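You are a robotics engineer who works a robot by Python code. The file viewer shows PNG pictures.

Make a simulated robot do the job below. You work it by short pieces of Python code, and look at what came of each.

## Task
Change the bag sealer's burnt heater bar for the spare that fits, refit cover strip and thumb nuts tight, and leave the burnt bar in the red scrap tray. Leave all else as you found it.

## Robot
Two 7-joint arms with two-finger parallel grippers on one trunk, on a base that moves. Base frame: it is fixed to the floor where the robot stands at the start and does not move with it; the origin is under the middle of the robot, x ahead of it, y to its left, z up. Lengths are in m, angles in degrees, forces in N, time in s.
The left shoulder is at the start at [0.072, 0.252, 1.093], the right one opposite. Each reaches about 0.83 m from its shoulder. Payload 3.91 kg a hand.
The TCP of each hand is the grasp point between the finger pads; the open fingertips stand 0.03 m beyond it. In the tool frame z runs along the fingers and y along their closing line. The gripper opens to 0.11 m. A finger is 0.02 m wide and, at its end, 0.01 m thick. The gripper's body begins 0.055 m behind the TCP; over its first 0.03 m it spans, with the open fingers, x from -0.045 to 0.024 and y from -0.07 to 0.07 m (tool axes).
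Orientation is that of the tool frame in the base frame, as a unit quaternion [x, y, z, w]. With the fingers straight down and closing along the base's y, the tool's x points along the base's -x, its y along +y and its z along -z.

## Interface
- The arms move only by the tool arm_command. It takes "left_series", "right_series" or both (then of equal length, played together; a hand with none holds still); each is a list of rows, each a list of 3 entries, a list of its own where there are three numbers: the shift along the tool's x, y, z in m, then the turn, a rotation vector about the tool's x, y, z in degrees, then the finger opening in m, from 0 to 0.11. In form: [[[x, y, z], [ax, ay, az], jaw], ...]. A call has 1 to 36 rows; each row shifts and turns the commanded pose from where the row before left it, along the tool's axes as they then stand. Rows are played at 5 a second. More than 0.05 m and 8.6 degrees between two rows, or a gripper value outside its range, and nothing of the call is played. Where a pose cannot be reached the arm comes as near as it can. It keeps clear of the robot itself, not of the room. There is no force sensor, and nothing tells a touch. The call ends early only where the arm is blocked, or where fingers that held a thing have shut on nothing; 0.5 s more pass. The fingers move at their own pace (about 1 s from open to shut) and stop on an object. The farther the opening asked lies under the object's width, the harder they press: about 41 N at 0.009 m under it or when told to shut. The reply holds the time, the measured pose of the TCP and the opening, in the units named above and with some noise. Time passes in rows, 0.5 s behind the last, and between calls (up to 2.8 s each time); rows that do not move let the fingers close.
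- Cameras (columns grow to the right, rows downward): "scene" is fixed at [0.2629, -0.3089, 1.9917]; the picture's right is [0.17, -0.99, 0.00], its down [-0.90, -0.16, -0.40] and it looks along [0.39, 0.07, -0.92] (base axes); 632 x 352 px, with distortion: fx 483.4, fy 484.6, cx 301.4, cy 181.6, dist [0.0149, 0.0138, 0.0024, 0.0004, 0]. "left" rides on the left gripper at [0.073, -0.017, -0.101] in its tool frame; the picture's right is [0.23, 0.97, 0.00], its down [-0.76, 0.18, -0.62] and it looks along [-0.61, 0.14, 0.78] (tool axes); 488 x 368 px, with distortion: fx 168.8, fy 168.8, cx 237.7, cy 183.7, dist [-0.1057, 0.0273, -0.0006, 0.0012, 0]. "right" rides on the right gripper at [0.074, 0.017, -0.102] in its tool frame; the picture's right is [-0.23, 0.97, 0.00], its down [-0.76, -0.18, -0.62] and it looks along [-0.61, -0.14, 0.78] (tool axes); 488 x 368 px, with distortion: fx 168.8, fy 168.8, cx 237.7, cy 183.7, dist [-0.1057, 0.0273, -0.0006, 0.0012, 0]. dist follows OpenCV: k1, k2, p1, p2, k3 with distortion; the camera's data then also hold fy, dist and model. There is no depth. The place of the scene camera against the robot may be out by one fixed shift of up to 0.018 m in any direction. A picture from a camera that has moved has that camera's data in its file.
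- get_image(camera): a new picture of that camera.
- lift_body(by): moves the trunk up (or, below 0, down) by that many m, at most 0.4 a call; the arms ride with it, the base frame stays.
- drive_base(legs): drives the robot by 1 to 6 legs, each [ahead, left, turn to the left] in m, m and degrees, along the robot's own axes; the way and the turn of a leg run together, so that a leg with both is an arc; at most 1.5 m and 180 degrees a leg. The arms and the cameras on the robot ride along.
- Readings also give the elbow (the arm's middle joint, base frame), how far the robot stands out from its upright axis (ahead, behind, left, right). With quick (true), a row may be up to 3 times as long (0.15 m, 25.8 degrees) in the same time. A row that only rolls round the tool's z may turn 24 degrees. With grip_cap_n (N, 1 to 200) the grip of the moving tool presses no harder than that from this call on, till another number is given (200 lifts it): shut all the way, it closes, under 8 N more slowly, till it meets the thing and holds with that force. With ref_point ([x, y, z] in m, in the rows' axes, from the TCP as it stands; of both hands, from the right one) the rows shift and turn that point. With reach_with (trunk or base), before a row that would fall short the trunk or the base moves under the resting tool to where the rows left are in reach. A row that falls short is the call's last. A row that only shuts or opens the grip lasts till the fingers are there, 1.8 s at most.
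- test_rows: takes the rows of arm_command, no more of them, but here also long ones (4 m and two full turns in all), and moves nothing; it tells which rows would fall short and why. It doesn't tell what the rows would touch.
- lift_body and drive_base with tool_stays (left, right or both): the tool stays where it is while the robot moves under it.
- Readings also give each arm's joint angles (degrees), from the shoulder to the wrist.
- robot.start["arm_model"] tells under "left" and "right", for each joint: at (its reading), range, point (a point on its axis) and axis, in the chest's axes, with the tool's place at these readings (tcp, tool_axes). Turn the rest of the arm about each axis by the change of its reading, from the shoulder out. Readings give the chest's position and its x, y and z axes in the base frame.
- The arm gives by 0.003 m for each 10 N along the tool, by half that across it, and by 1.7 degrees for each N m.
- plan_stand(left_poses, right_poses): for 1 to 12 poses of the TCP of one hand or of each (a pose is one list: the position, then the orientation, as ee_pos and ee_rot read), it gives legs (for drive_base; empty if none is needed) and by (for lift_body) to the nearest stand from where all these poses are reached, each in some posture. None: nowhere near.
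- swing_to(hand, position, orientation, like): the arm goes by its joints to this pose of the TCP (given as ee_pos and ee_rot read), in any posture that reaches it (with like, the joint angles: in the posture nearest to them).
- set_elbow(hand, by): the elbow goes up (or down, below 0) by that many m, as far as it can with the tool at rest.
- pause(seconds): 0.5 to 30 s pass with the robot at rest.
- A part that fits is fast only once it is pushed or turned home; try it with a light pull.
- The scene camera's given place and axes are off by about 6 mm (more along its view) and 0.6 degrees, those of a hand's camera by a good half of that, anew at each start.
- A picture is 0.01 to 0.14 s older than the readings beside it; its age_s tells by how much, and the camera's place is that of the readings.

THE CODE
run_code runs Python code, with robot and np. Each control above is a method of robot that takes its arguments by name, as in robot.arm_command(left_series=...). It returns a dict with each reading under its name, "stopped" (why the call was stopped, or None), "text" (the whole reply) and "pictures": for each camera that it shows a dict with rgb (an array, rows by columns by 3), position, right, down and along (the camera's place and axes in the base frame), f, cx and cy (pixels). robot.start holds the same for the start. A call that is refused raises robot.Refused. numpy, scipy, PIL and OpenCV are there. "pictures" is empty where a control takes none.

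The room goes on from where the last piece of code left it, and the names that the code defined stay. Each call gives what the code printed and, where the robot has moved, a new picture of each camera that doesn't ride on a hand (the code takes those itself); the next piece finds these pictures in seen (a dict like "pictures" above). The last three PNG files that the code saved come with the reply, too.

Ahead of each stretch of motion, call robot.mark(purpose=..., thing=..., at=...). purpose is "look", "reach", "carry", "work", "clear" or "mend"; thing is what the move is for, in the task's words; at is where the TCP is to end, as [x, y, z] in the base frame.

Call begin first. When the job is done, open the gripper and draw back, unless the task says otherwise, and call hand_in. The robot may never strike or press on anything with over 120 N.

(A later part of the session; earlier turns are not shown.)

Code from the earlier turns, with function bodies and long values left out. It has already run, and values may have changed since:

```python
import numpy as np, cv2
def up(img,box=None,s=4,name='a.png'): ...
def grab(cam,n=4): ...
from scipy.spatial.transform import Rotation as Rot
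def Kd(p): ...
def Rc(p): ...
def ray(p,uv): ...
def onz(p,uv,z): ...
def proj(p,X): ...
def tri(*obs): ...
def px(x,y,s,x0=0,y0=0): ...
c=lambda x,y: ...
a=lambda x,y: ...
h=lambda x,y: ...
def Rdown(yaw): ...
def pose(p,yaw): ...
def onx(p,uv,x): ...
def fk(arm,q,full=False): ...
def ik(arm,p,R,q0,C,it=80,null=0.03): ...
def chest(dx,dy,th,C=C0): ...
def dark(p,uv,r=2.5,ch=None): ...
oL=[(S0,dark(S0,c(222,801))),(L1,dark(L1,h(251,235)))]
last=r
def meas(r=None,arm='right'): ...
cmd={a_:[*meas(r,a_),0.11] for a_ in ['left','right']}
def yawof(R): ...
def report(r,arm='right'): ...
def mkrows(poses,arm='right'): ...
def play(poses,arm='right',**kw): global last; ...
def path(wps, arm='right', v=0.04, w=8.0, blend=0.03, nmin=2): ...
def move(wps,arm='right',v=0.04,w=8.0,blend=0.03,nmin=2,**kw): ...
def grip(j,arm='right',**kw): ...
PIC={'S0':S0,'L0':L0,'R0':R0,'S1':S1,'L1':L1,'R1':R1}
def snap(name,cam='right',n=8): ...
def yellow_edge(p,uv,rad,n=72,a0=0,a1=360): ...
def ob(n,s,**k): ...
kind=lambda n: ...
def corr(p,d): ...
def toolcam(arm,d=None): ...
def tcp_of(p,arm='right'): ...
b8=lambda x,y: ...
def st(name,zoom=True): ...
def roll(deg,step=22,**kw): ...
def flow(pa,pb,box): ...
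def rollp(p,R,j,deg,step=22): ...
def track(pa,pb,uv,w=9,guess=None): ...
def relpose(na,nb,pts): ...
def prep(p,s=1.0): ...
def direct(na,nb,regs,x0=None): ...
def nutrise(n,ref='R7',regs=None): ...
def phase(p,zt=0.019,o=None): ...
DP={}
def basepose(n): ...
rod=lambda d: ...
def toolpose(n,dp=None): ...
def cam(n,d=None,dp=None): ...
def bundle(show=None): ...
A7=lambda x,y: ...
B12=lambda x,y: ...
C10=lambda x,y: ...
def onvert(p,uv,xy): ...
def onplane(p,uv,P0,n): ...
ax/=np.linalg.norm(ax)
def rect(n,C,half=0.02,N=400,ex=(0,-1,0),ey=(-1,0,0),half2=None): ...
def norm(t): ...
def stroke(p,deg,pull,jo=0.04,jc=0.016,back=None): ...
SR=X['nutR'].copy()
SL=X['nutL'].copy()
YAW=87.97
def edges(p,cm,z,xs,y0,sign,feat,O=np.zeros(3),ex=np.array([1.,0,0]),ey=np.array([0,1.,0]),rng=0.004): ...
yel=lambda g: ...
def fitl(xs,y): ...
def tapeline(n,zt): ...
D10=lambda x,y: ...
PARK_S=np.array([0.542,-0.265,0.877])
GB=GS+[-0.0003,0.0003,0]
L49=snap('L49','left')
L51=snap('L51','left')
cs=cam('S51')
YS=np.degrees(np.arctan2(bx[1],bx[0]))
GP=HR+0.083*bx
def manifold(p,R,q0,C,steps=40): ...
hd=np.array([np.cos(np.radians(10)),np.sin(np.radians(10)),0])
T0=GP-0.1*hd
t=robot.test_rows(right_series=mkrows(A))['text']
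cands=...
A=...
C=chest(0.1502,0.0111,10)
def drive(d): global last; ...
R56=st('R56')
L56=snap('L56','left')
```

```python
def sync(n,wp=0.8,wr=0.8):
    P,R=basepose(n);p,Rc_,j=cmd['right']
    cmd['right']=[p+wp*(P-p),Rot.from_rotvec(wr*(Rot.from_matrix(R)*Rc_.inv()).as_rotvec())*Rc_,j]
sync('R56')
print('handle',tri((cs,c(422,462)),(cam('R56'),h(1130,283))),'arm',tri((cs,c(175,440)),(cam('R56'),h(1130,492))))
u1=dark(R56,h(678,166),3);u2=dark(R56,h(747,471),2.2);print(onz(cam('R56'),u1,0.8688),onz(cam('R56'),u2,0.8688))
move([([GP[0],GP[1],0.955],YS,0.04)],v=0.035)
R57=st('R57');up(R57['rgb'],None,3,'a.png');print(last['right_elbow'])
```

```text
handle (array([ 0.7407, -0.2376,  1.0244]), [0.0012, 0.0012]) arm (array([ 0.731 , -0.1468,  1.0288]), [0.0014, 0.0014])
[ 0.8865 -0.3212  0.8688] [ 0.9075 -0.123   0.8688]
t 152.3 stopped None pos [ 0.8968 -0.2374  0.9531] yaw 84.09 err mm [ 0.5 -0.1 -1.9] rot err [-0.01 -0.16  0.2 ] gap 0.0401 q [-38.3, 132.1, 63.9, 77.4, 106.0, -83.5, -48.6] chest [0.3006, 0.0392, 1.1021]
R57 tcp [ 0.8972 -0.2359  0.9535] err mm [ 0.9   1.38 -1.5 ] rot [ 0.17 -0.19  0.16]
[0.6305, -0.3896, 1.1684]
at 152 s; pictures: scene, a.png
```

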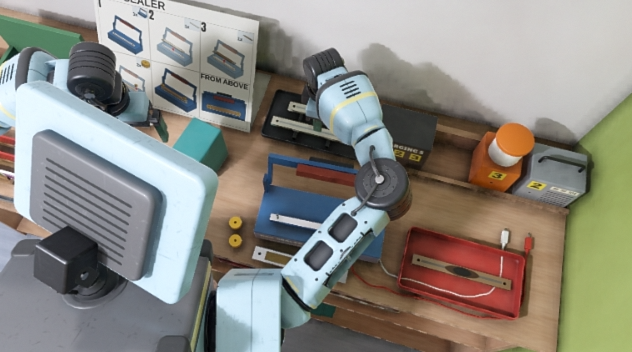

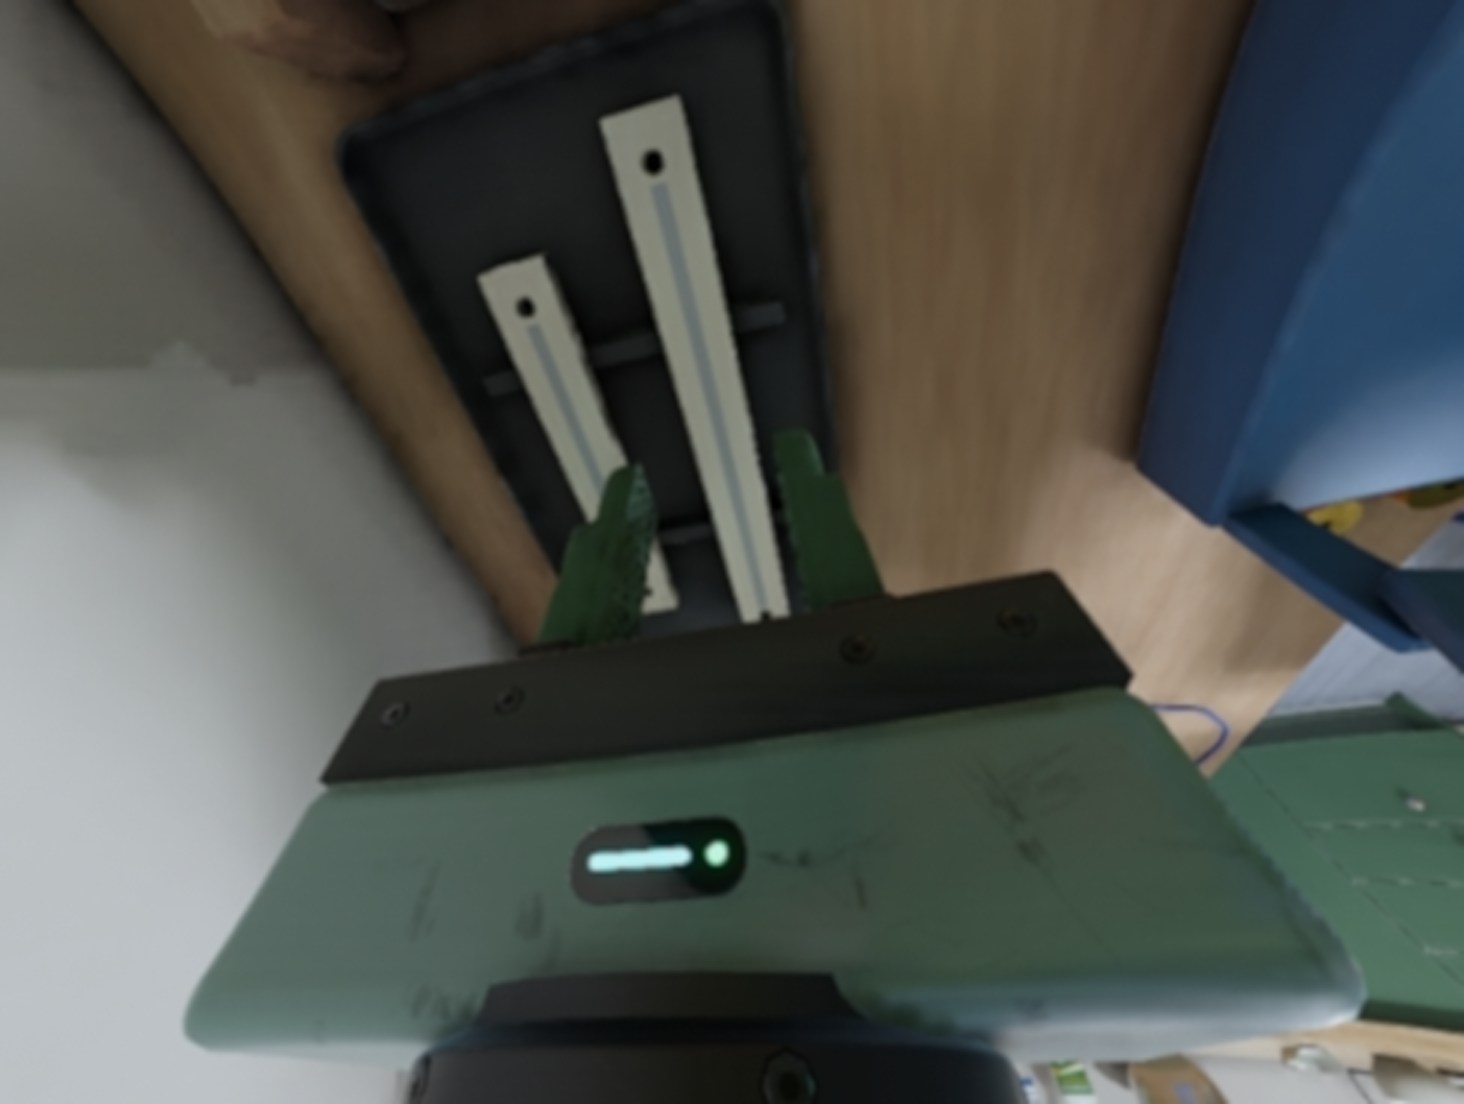

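```python
sync('R57',0.6,0.5)
gray=lambda g:g.mean(2)
def barline(n,zt,feat=gray,hole=True):
    p=PIC[n];tc=toolcam('right');xs=np.r_[np.linspace(0.02,0.092,16),np.linspace(-0.05,-0.035,3) if zt>0.04 else []]
    l1=fitl(xs,edges(p,tc,zt,xs,-0.012,1,feat));l2=fitl(xs,edges(p,tc,zt,xs,0.012,-1,feat))
    e=edges(p,tc,zt,np.linspace(-0.006,0.006,5),0.097,-1,feat,ex=np.array([0,1.,0]),ey=np.array([1.,0,0]))
    print(n,'bar y0 mm %.2f width@60 %.2f angle %.2f taper %.2f end x %.2f'%((l1[0]+l2[0])*500,(l2[0]-l1[0]+0.06*(l2[1]-l1[1]))*1000,np.degrees(l1[1]+l2[1])/2,np.degrees(l2[1]-l1[1]),e.mean()*1000))
barline('R57',0.9533-0.8688);barline('R51',0.0247,lambda g:g[...,0]);barline('R54',0.0247,lambda g:g[...,1])
u=dark(R57,h(653,161),5);print(onz(cam('R57'),u,0.8688),onz(toolcam('right'),u,0.0845),'old hole',onz(toolcam('right'),px(286,274,5,150,0),0.0247))
move([(GP+[0,0,0.014],YS,0.038)],v=0.02)
R58=st('R58');print(last['right_elbow']);barline('R58',0.0387);up(R58['rgb'],None,3,'a.png')
```

```text
R57 bar y0 mm 1.14 width@60 25.05 angle 0.04 taper -0.29 end x 98.50
R51 bar y0 mm 0.36 width@60 24.30 angle 0.14 taper -0.12 end x 97.01
R54 bar y0 mm 0.55 width@60 23.84 angle 0.13 taper -0.01 end x 96.87
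[ 0.8873 -0.32    0.8688] [0.0841 0.0013 0.0845] old hole [0.0831 0.0003 0.0247]
t 153.6 stopped None pos [ 0.8958 -0.2356  0.9072] yaw 83.68 err mm [-0.5  1.7 -0.3] rot err [ 0.09  0.08 -0.21] gap 0.0401 q [-43.5, 131.9, 64.3, 77.7, 103.7, -79.5, -47.8] chest [0.3004, 0.0391, 1.1025]
R58 tcp [ 0.8949 -0.2367  0.9101] err mm [-1.47  0.54  2.58] rot [ 0.18  0.11 -0.22]
[0.6344, -0.39, 1.148]
R58 bar y0 mm 1.02 width@60 24.70 angle -0.27 taper -0.32 end x 98.22
at 154 s; pictures: scene, a.png
```

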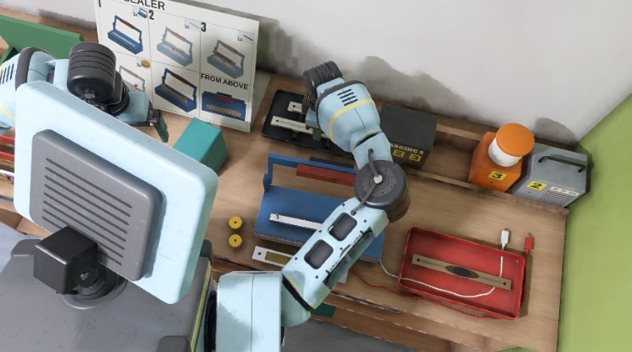

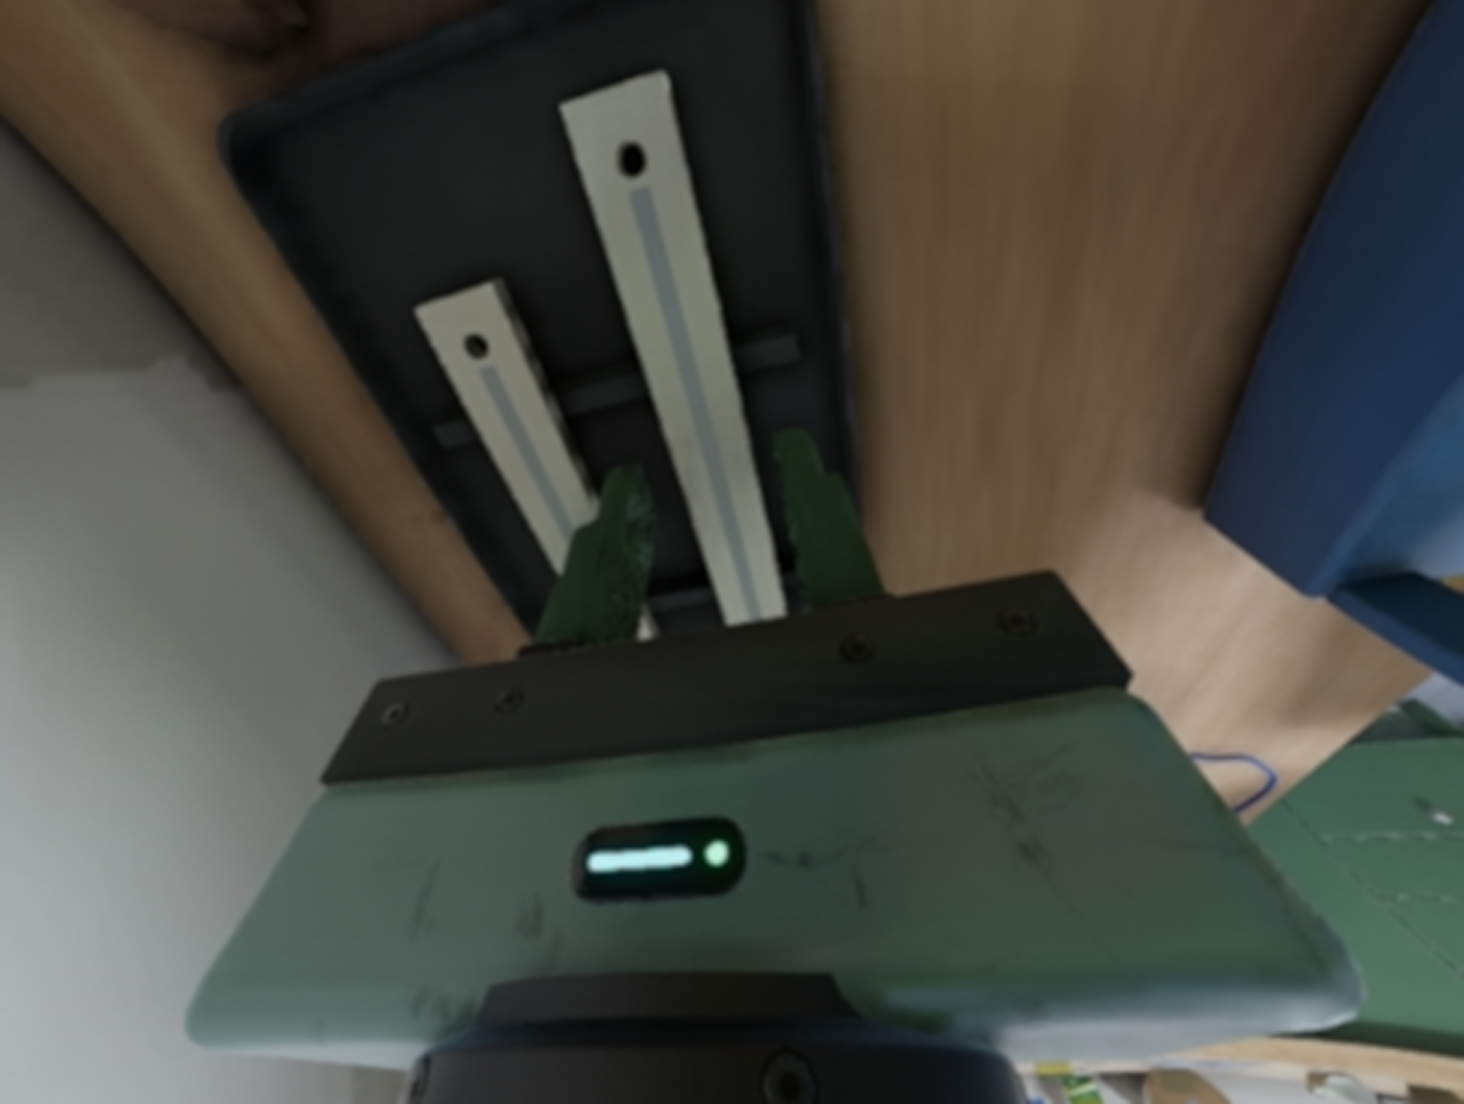

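```python
p,R,_=cmd['right'];G2=p+R.apply([0.001,0.0006,0.0155])
move([(G2,YS+0.25,0.036)],v=0.008)
grip(0.012)
R59=st('R59');barline('R59',0.0247);print(last['right_elbow'])
robot.mark(purpose='carry',thing='spare heater bar',at=GB.tolist())
move([(G2+[0,0,0.03],None,None)],v=0.015)
R60=st('R60');barline('R60',0.0247);up(R60['rgb'],None,3,'a.png')
```

```text
t 154.8 stopped None pos [ 0.8955 -0.2369  0.892 ] yaw 83.84 err mm [-0.1  1.3  0. ] rot err [ 0.09  0.08 -0.3 ] gap 0.0372 q [-44.9, 131.8, 63.7, 78.0, 103.2, -77.6, -47.8] chest [0.3005, 0.0391, 1.1025]
t 155.4 stopped None pos [ 0.8955 -0.2369  0.892 ] yaw 84.16 err mm [-0.1  1.3  0. ] rot err [0.01 0.16 0.03] gap 0.0228 q [-44.9, 131.8, 63.7, 78.0, 103.2, -77.6, -48.1] chest [0.3005, 0.0392, 1.1025]
R59 tcp [ 0.8956 -0.2378  0.8921] err mm [-0.06  0.42  0.13] rot [ 0.01  0.2  -0.11]
R59 bar y0 mm -0.27 width@60 25.12 angle 0.08 taper -0.42 end x 97.02
[0.6326, -0.3904, 1.1423]
t 156.6 stopped None pos [ 0.8965 -0.2384  0.9234] yaw 84.16 err mm [ 0.9 -0.2  1.4] rot err [0.01 0.16 0.03] gap 0.0228 q [-41.7, 131.7, 64.1, 77.9, 104.5, -80.9, -48.4] chest [0.3006, 0.0391, 1.1025]
R60 tcp [ 0.8958 -0.2381  0.9247] err mm [0.15 0.08 2.71] rot [-0.    0.2  -0.13]
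R60 bar y0 mm -0.27 width@60 25.10 angle 0.08 taper -0.44 end x 97.03
at 157 s; pictures: scene, a.png
```

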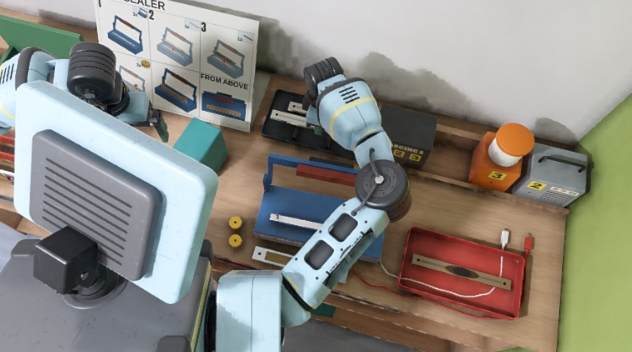

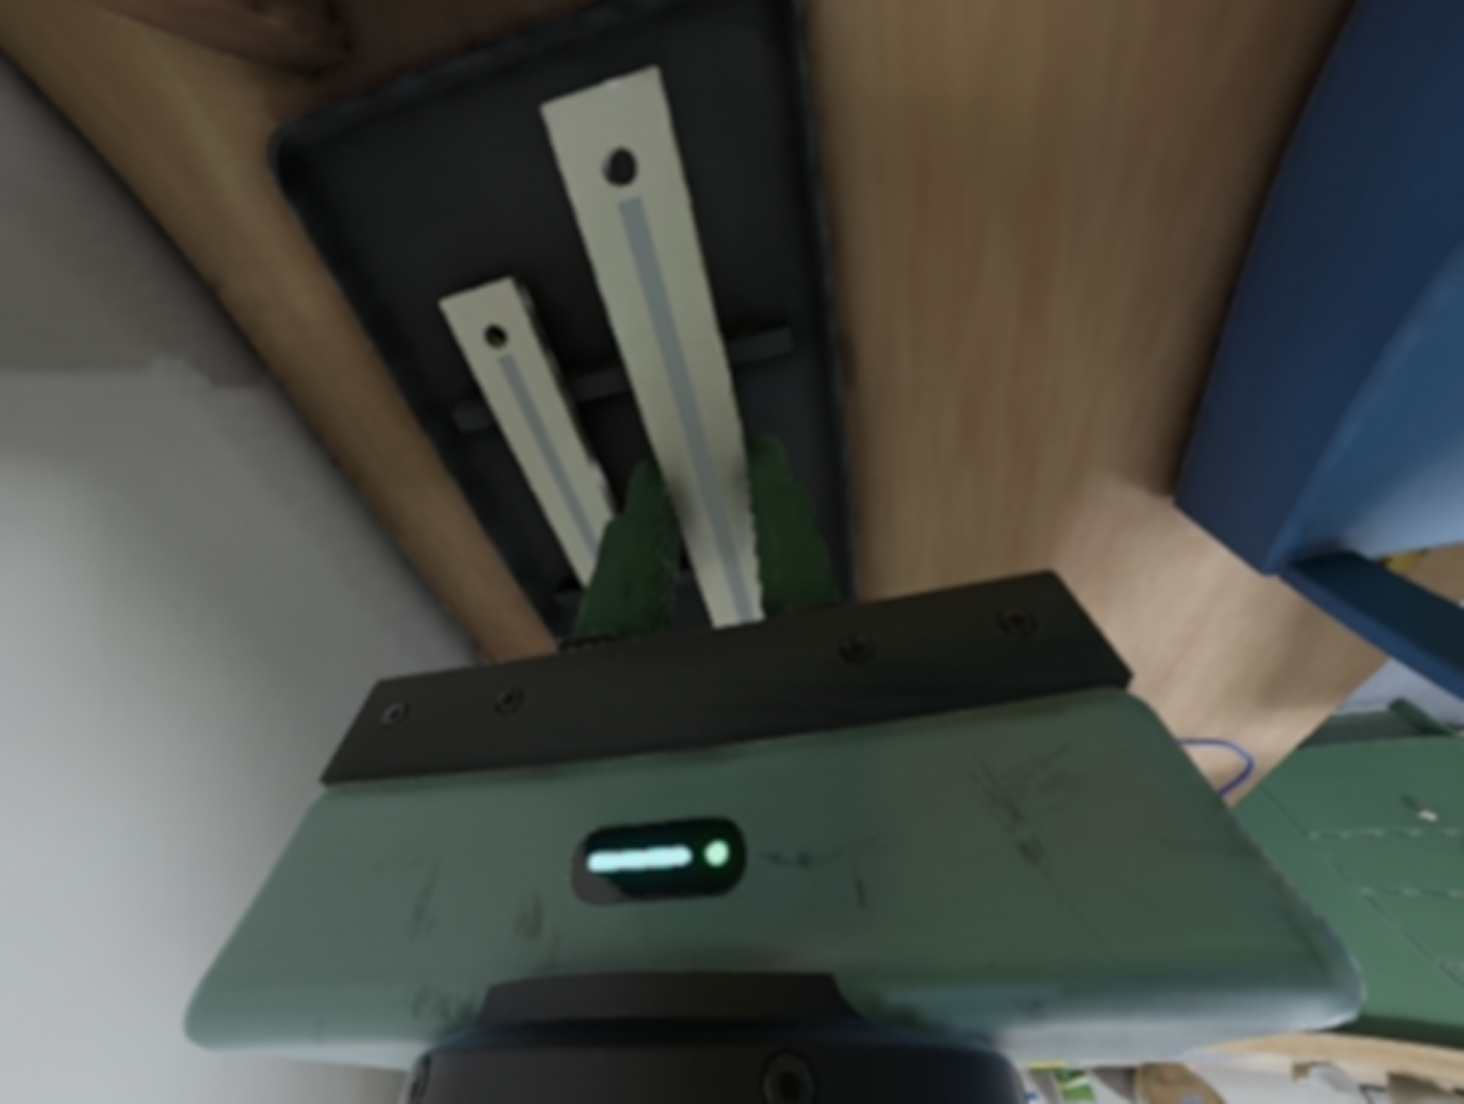

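```python
A=path([([0.893,-0.242,1.05],85,None),([0.86,-0.25,1.11],86,None)],v=0.04,blend=0.04)
t=robot.test_rows(right_series=mkrows(A))['text'];print(t);assert t.startswith('every')
play(A);drive(-0.1)
R61=st('R61');barline('R61',0.022);sync('R61')
A=path([([0.63,-0.295,1.105],YAW,None),(GB+[0,0,0.09],YAW,None),(GB+[0,0,0.033],YAW,None)],v=0.035,blend=0.03)
t=robot.test_rows(right_series=mkrows(A))['text'];print(t);assert t.startswith('every')
play(A)
R62=st('R62');barline('R62',0.022);L62=snap('L62','left');S62=snap('S62','scene')
up(R62['rgb'],(150,0,330,215),5,'a.png');up(np.vstack([L51['rgb'][45:100,20:130],L62['rgb'][45:100,20:130]]),None,10,'c.png')
```

```text
every row is in reach
t 158.5 stopped None pos [ 0.8608 -0.2494  1.1117] yaw 85.87 err mm [0.8 0.6 1.7] rot err [ 0.01  0.32 -0.13] gap 0.0228 q [-24.0, 131.5, 69.2, 75.4, 110.9, -102.5, -51.0] chest [0.3007, 0.0391, 1.102]
[0.2513 0.029  9.8   ] [ 0.1468  0.0137 10.1   ] None
t 160.0 stopped None pos [ 0.7608 -0.2686  1.1102] yaw 85.87 err mm [-0.7 -1.2  0.2] rot err [ 0.01  0.16 -0.13] gap 0.0228 q [-24.0, 131.5, 69.2, 75.5, 110.9, -102.4, -50.9] chest [0.2005, 0.0219, 1.103]
R61 tcp [ 0.7608 -0.2676  1.1118] err mm [-0.68 -0.25  1.83] rot [ 0.17  0.21 -0.31]
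R61 bar y0 mm 0.06 width@60 24.48 angle 0.15 taper -0.11 end x 96.51
every row is in reach
t 162.3 stopped None pos [ 0.6226 -0.2978  0.9787] yaw 87.89 err mm [-0.1 -0.3 -0.8] rot err [ 0.16 -0.   -0.08] gap 0.0228 q [-22.0, 104.0, 61.6, 119.3, 101.7, -93.1, -36.6] chest [0.201, 0.0219, 1.1032]
R62 tcp [ 0.6232 -0.297   0.98  ] err mm [0.51 0.51 0.48] rot [0.17 0.11 0.06]
R62 bar y0 mm 0.26 width@60 24.44 angle 0.01 taper -0.19 end x 96.61
at 162 s; pictures: scene, a.png, c.png
```

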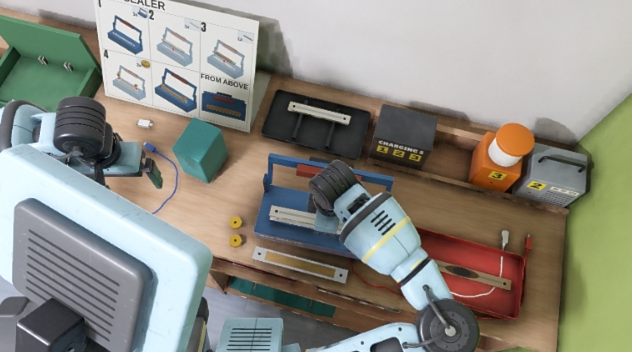

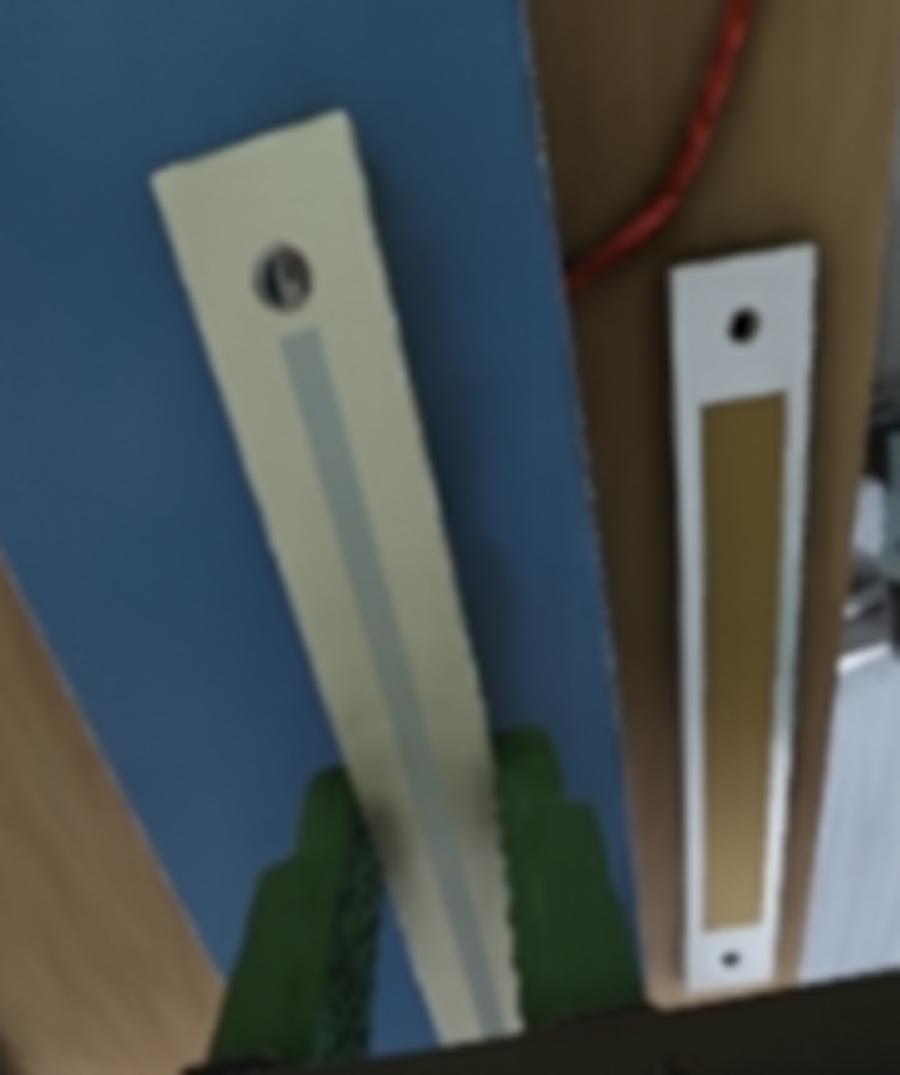

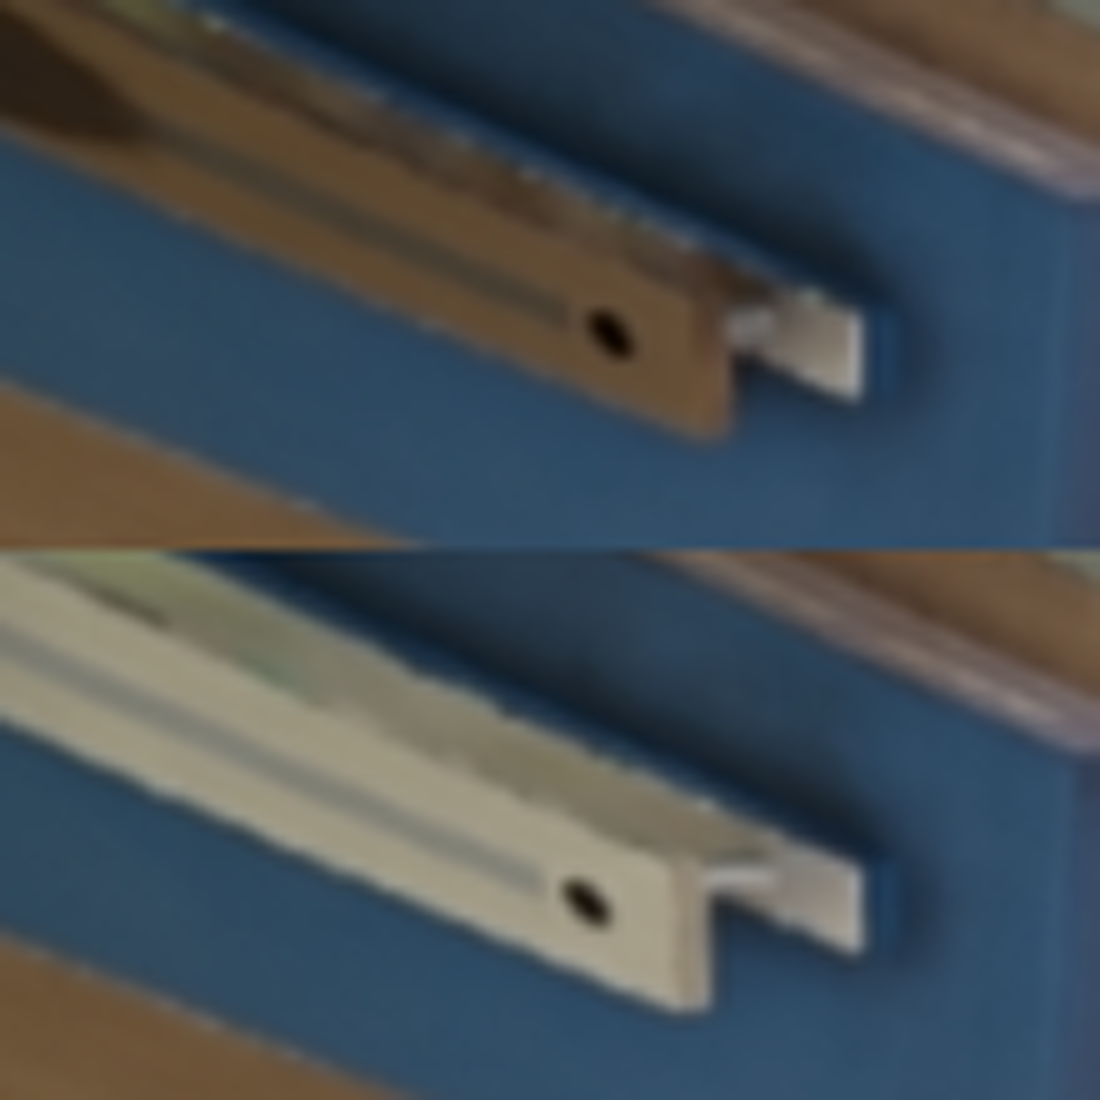

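```python
regsB=[([(730,5),(800,5),(850,420),(800,420)],.899),([(290,110),(340,110),(560,540),(520,540)],.899),([(790,5),(900,5),(860,140),(790,190)],.85),([(1030,200),(1300,280),(1300,580),(990,540)],.45),([(10,5),(270,5),(270,130),(10,130)],1.01),([(10,250),(230,330),(230,400),(10,460)],.86),([(960,20),(1020,20),(990,220),(960,220)],.847)]
def Lreg(n,ref='L49'):
    return direct(ref,n,[([(330,100),(430,170),(420,370),(350,370)],.89),([(440,160),(520,160),(520,290),(430,290)],.861),([(650,330),(920,330),(920,450),(850,460),(760,560),(660,500)],.85),([(560,400),(660,440),(640,560),(560,560)],.95),([(470,70),(1020,400),(1000,440),(450,110)],.6),([(200,400),(370,330),(370,380),(230,480)],.98),([(1180,560),(1440,370),(1440,800),(1320,700)],0.2)])
def rel(n,ref,d):
    P0,R0_=toolpose(ref);P,R=basepose(n);Pn=P0+d[:3]/1000;Rn=rod(d[3:])@R0_
    DP[n]=np.r_[Pn-P,np.degrees(cv2.Rodrigues(Rn@R.T)[0][:,0])]
def chain(n,ref,regs):
    x0=np.r_[(basepose(n)[0]-basepose(ref)[0])*1000,np.degrees(cv2.Rodrigues(basepose(n)[1]@basepose(ref)[1].T)[0][:,0])]
    d=direct(ref,n,regs,x0);rel(n,ref,d[0]);return d
def holes(n,zt,hx):
    P,R=toolpose(n);return ((P+R@[hx,0.0003,zt]-SR)*1000).round(1),((P+R@[hx-0.2,0.0003,zt]-SL)*1000).round(1)
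print(chain('R62','R51',regsB))
uh=dark(R60,h(620,166),8);print('hole in hand',onz(toolcam('right'),px(282,277,5,150,0),0.022))
print('old',holes('R49',.0247,.0831),holes('R51',.0247,.0831),'new',holes('R62',.022,.0828))
for n,g in [('L44',(642,333)),('L51',(610,334)),('L62',(586,352))]:
    d=Lreg(n);rel(n,'L49',d[0]);u=dark(PIC[n],px(*g,10,20,45),3.2);print(n,d,(onvert(cam(n),u,SL)-SL)*1000)
d=Lreg('L1');rel('L1b','L49',d[0]) if 'L1b' in PIC else None
PIC['L1b']=dict(PIC['L1']);rel('L1b','L49',d[0]);print('nut ref',(onvert(cam('L1b'),oL[1][1],SL)-SL)*1000)
for n,z in [('S44',0.9435),('S51',0.95),('S62',0.9575)]:
    u=dark(PIC[n],proj(cs,[SL[0],SL[1],z])[0],2.2);print(n,(onz(cs,u,z)-SL)*1000)
print('nut ref',(onz(cs,oL[0][1],SL[2])-SL)*1000)
```

```text
(array([ 0.77,  0.84,  4.67,  0.11,  0.14, -0.15]), 0.048)
hole in hand [0.0828 0.0001 0.022 ]
old (array([ -0.1,   0. , -20.8]), array([ -0.9,  -0.2, -19.9])) (array([-0.7, -0.2,  7. ]), array([-1.5, -0.4,  7.8])) new (array([-0.2,  1. , 14.2]), array([-0.4,  0.8, 15.4]))
L44 (array([-0.09, -0.07, -0.  ,  0.  , -0.03, -0.  ]), 0.014) [-0.5103 -0.2681 -2.3421]
L51 (array([ 0.03, -0.04, -0.03,  0.  , -0.  , -0.  ]), 0.006) [-0.9244 -0.4829  4.7193]
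L62 (array([-0.78, -0.14,  0.2 ,  0.  , -0.03,  0.02]), 0.027) [ 0.4546  0.2425 11.7119]
nut ref [-0.2846 -0.1492 -1.528 ]
S44 [-1.4222  0.994   0.9555]
S51 [-1.6488  0.2979  7.4555]
S62 [-0.4586  1.2264 14.9555]
nut ref [-0.3947  0.6201  0.    ]
at 162 s; pictures: none, as the robot has not moved
```

```python
p=cmd['right'][0]+[0,-0.0008,0]
move([([p[0],p[1],0.972],None,None),([p[0],p[1],0.958],None,None)],v=0.004,blend=0.002)
R63=st('R63');barline('R63',0.022);L63=snap('L63','left')
up(R63['rgb'],(150,0,330,215),5,'a.png');up(L63['rgb'][45:100,20:130],None,10,'c.png')
```

```text
t 164.0 stopped None pos [ 0.6236 -0.2977  0.9588] yaw 87.89 err mm [0.9 0.6 0.8] rot err [ 0.16 -0.   -0.08] gap 0.0228 q [-23.7, 103.5, 59.7, 120.1, 99.4, -90.2, -36.5] chest [0.2027, 0.0219, 1.1026]
R63 tcp [ 0.623  -0.2971  0.9572] err mm [ 0.28  1.26 -0.83] rot [ 0.17  0.12 -0.08]
R63 bar y0 mm 0.24 width@60 24.45 angle 0.01 taper -0.12 end x 96.92
at 164 s; pictures: scene, a.png, c.png
```

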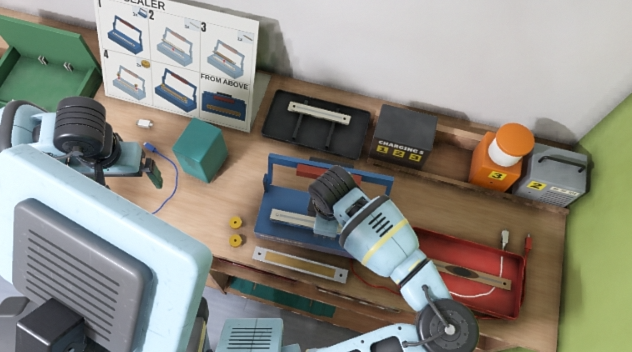

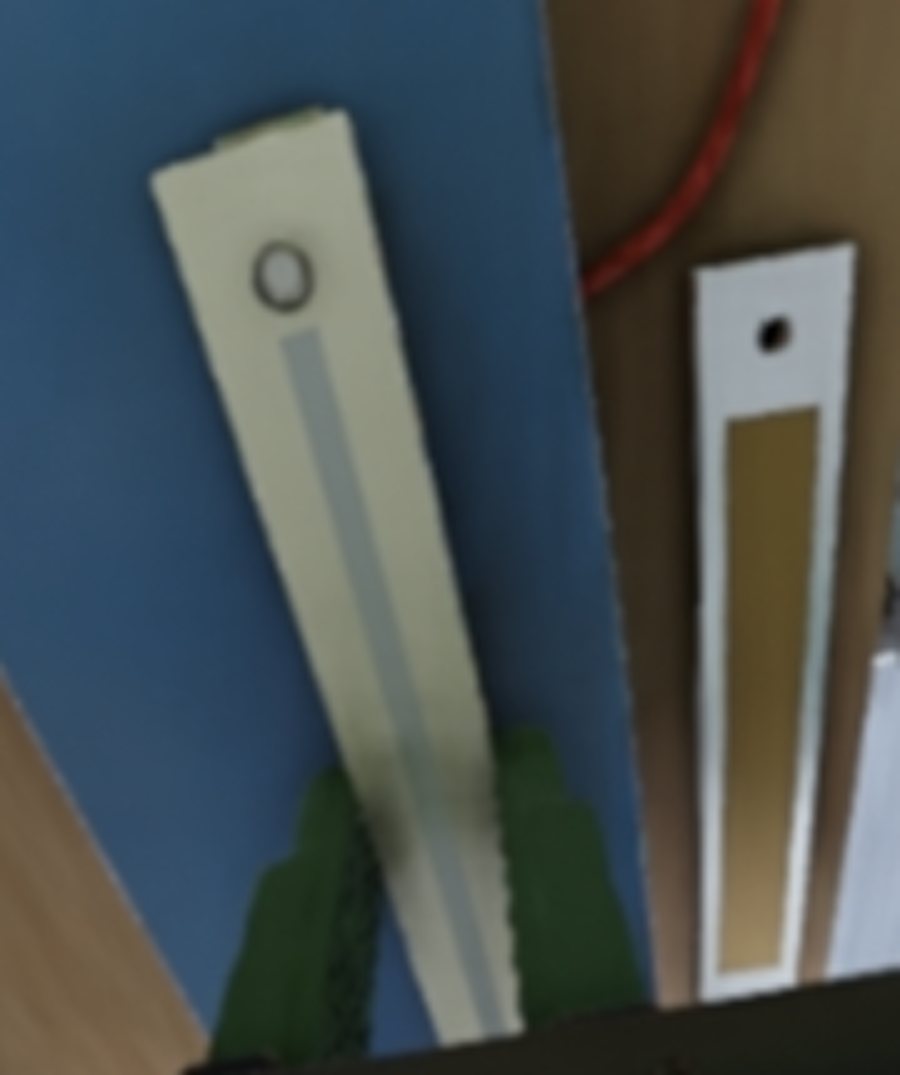

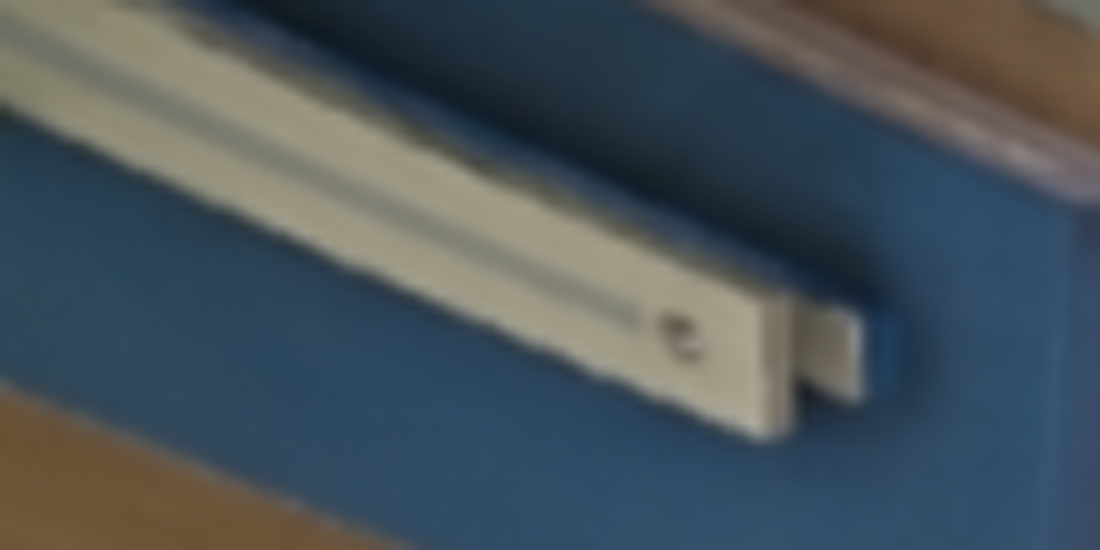

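```python
move([([p[0],p[1],0.942],None,None)],v=0.005)
R64=st('R64');barline('R64',0.022);L64=snap('L64','left')
z=basepose('R64')[0][2];print(z)
if z<0.946:
    robot.mark(purpose='clear',thing='spare heater bar',at=[p[0],p[1],0.98])
    grip(0.042)
    R65=st('R65');L65=snap('L65','left')
    up(R65['rgb'],(150,0,330,215),5,'a.png');up(np.vstack([L49['rgb'][45:100,20:130],L65['rgb'][45:100,20:130]]),None,10,'c.png')
```

```text
t 165.2 stopped None pos [ 0.6244 -0.297   0.9431] yaw 87.89 err mm [1.7 1.3 1.1] rot err [ 0.16 -0.   -0.08] gap 0.0228 q [-24.8, 103.4, 58.4, 120.5, 97.9, -88.3, -36.5] chest [0.2024, 0.022, 1.1027]
R64 tcp [ 0.624  -0.2971  0.9434] err mm [1.24 1.23 1.45] rot [0.14 0.07 0.02]
R64 bar y0 mm 0.24 width@60 24.48 angle 0.00 taper -0.21 end x 98.99
0.9432748144634446
t 165.8 stopped None pos [ 0.6235 -0.2974  0.9408] yaw 87.89 err mm [ 0.8  0.9 -1.2] rot err [ 0.16 -0.   -0.08] gap 0.0422 q [-25.0, 103.4, 58.2, 120.6, 97.7, -88.0, -36.4] chest [0.2026, 0.022, 1.1026]
R65 tcp [ 0.6239 -0.2979  0.9401] err mm [ 1.16  0.45 -1.86] rot [ 0.1  -0.   -0.05]
at 166 s; pictures: scene, a.png, c.png
```

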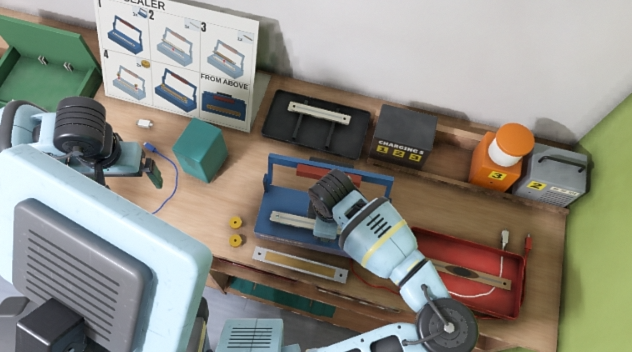

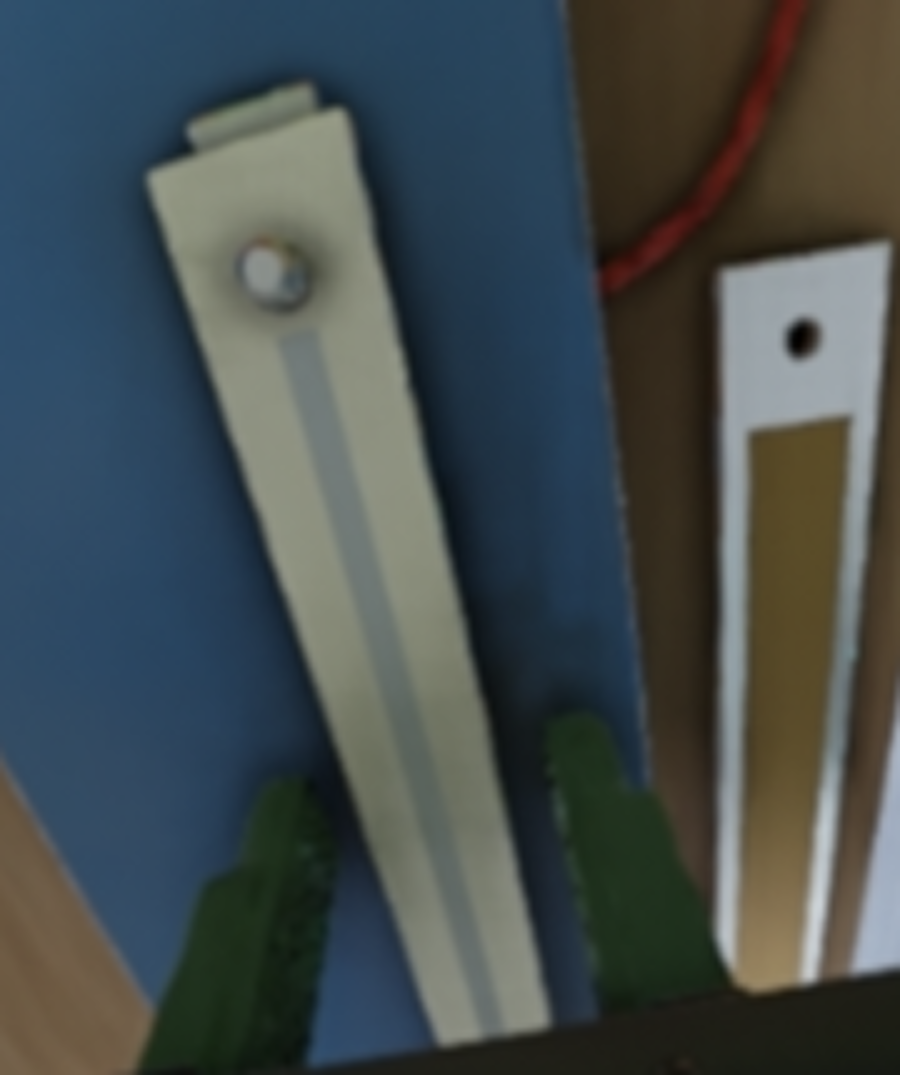

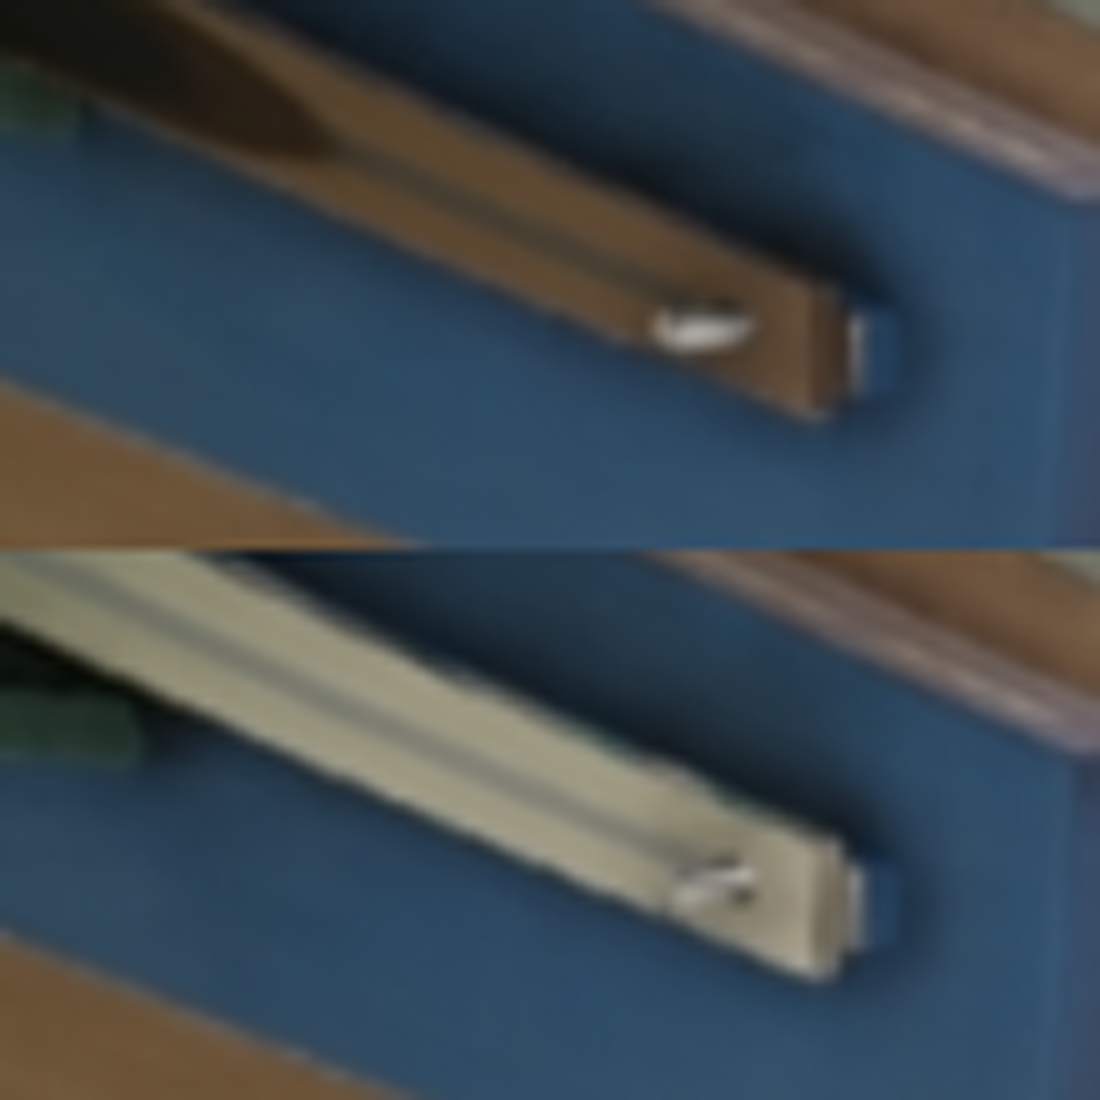

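```python
sync('R65',0.6,0.3)
GS2=PARK_S+Rdown(85).apply([-0.011,0,0])+[0.0002,0.0005,0];GS2[2]=0.8802
robot.mark(purpose='reach',thing='cover strip',at=GS2.tolist())
p=cmd['right'][0]
move([([p[0],p[1],0.982],YAW,0.044),([GS2[0],GS2[1],0.975],85,0.044),(GS2+[0,0,0.013],85,0.044)],v=0.035,blend=0.018)
R66=st('R66');tapeline('R66',0.041);up(R66['rgb'],None,3,'a.png')
```

```text
t 167.8 stopped None pos [ 0.5413 -0.2539  0.892 ] yaw 85.38 err mm [-1.9 -0.4 -1.2] rot err [-0.23  0.25  0.38] gap 0.045 q [-27.7, 101.6, 53.5, 139.0, 90.4, -82.4, -16.8] chest [0.2022, 0.0215, 1.102]
R66 tcp [ 0.5425 -0.2526  0.8911] err mm [-0.65  0.98 -2.13] rot [-0.16  0.31  0.27]
R66 tape y0 mm -1.10 width 20.22 angle 0.19 taper 0.49 end x 66.15
at 168 s; pictures: scene, a.png
```

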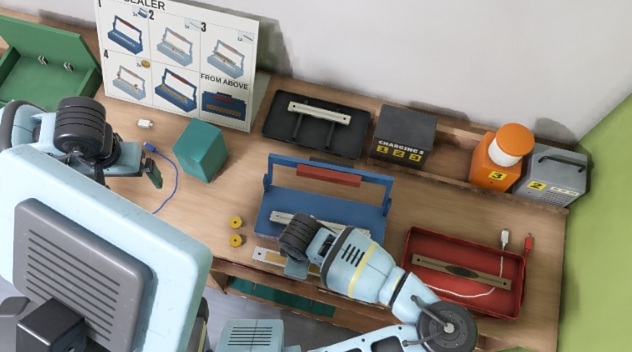

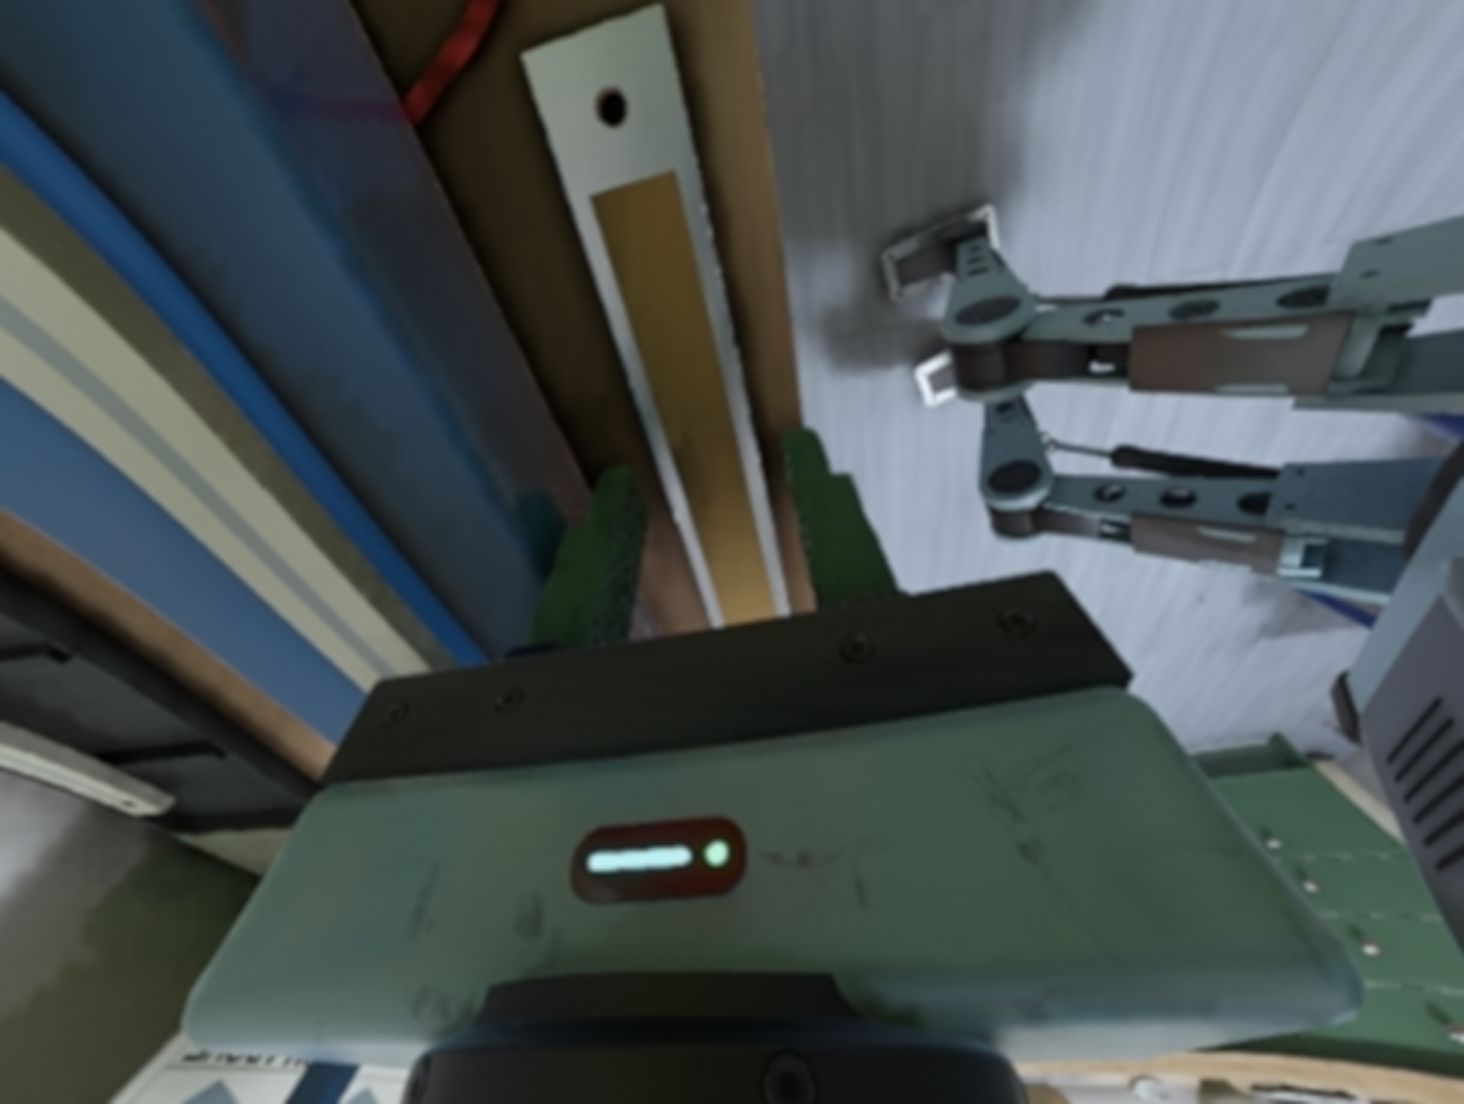

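```python
cmd['right'][0]=cmd['right'][0]+[-0.001,0.0003,-0.001];cmd['right'][1]=Rot.from_rotvec([-0.1,0.15,0.25],degrees=True)*cmd['right'][1]
move([(GS2,85,0.044)],v=0.006)
grip(0.02)
R67=st('R67');tapeline('R67',0.028)
GS3=SR+0.0945*ax;GS3[2]=0.9555
robot.mark(purpose='carry',thing='cover strip',at=GS3.tolist())
move([(GS2+[0,0,0.025],85,None)],v=0.012)
R68=st('R68');tapeline('R68',0.028)
up(np.hstack([R67['rgb'][:215,150:300],R68['rgb'][:215,150:300]]),None,5,'a.png')
for q in (R67,R68):u=dark(q,(201,33),9);print(u,onz(toolcam('right'),u,0.028))
```

```text
t 168.9 stopped None pos [ 0.5449 -0.2535  0.8818] yaw 84.89 err mm [1.7 0.  1.6] rot err [-0.18 -0.32 -0.11] gap 0.045 q [-28.8, 101.6, 52.3, 138.8, 88.1, -80.7, -16.2] chest [0.2023, 0.0216, 1.102]
t 169.9 stopped None pos [ 0.5436 -0.2537  0.8818] yaw 84.89 err mm [ 0.4 -0.2  1.6] rot err [-0.18 -0.32 -0.11] gap 0.0308 q [-28.7, 101.5, 52.3, 139.0, 88.0, -80.8, -16.2] chest [0.2022, 0.0216, 1.102]
R67 tcp [ 0.5438 -0.2532  0.8819] err mm [0.59 0.3  1.67] rot [-0.03 -0.24 -0.26]
R67 tape y0 mm 0.30 width 19.93 angle -0.36 taper 0.55 end x 67.62
t 171.3 stopped None pos [ 0.5437 -0.2534  0.907 ] yaw 84.89 err mm [0.5 0.1 1.8] rot err [-0.18 -0.32 -0.11] gap 0.0308 q [-31.3, 100.6, 60.4, 139.0, 91.8, -85.2, -16.6] chest [0.202, 0.0222, 1.1024]
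R68 tcp [ 0.5439 -0.2531  0.9062] err mm [0.79 0.41 1.01] rot [-0.13 -0.17 -0.28]
R68 tape y0 mm 0.30 width 20.06 angle -0.38 taper 0.62 end x 66.50
(np.float64(201.48114492146283), np.float64(35.11341952245023)) [ 0.0938 -0.0001  0.028 ]
(np.float64(201.61906603915503), np.float64(35.301957750413685)) [ 0.0937 -0.0001  0.028 ]
at 171 s; pictures: scene, a.png
```

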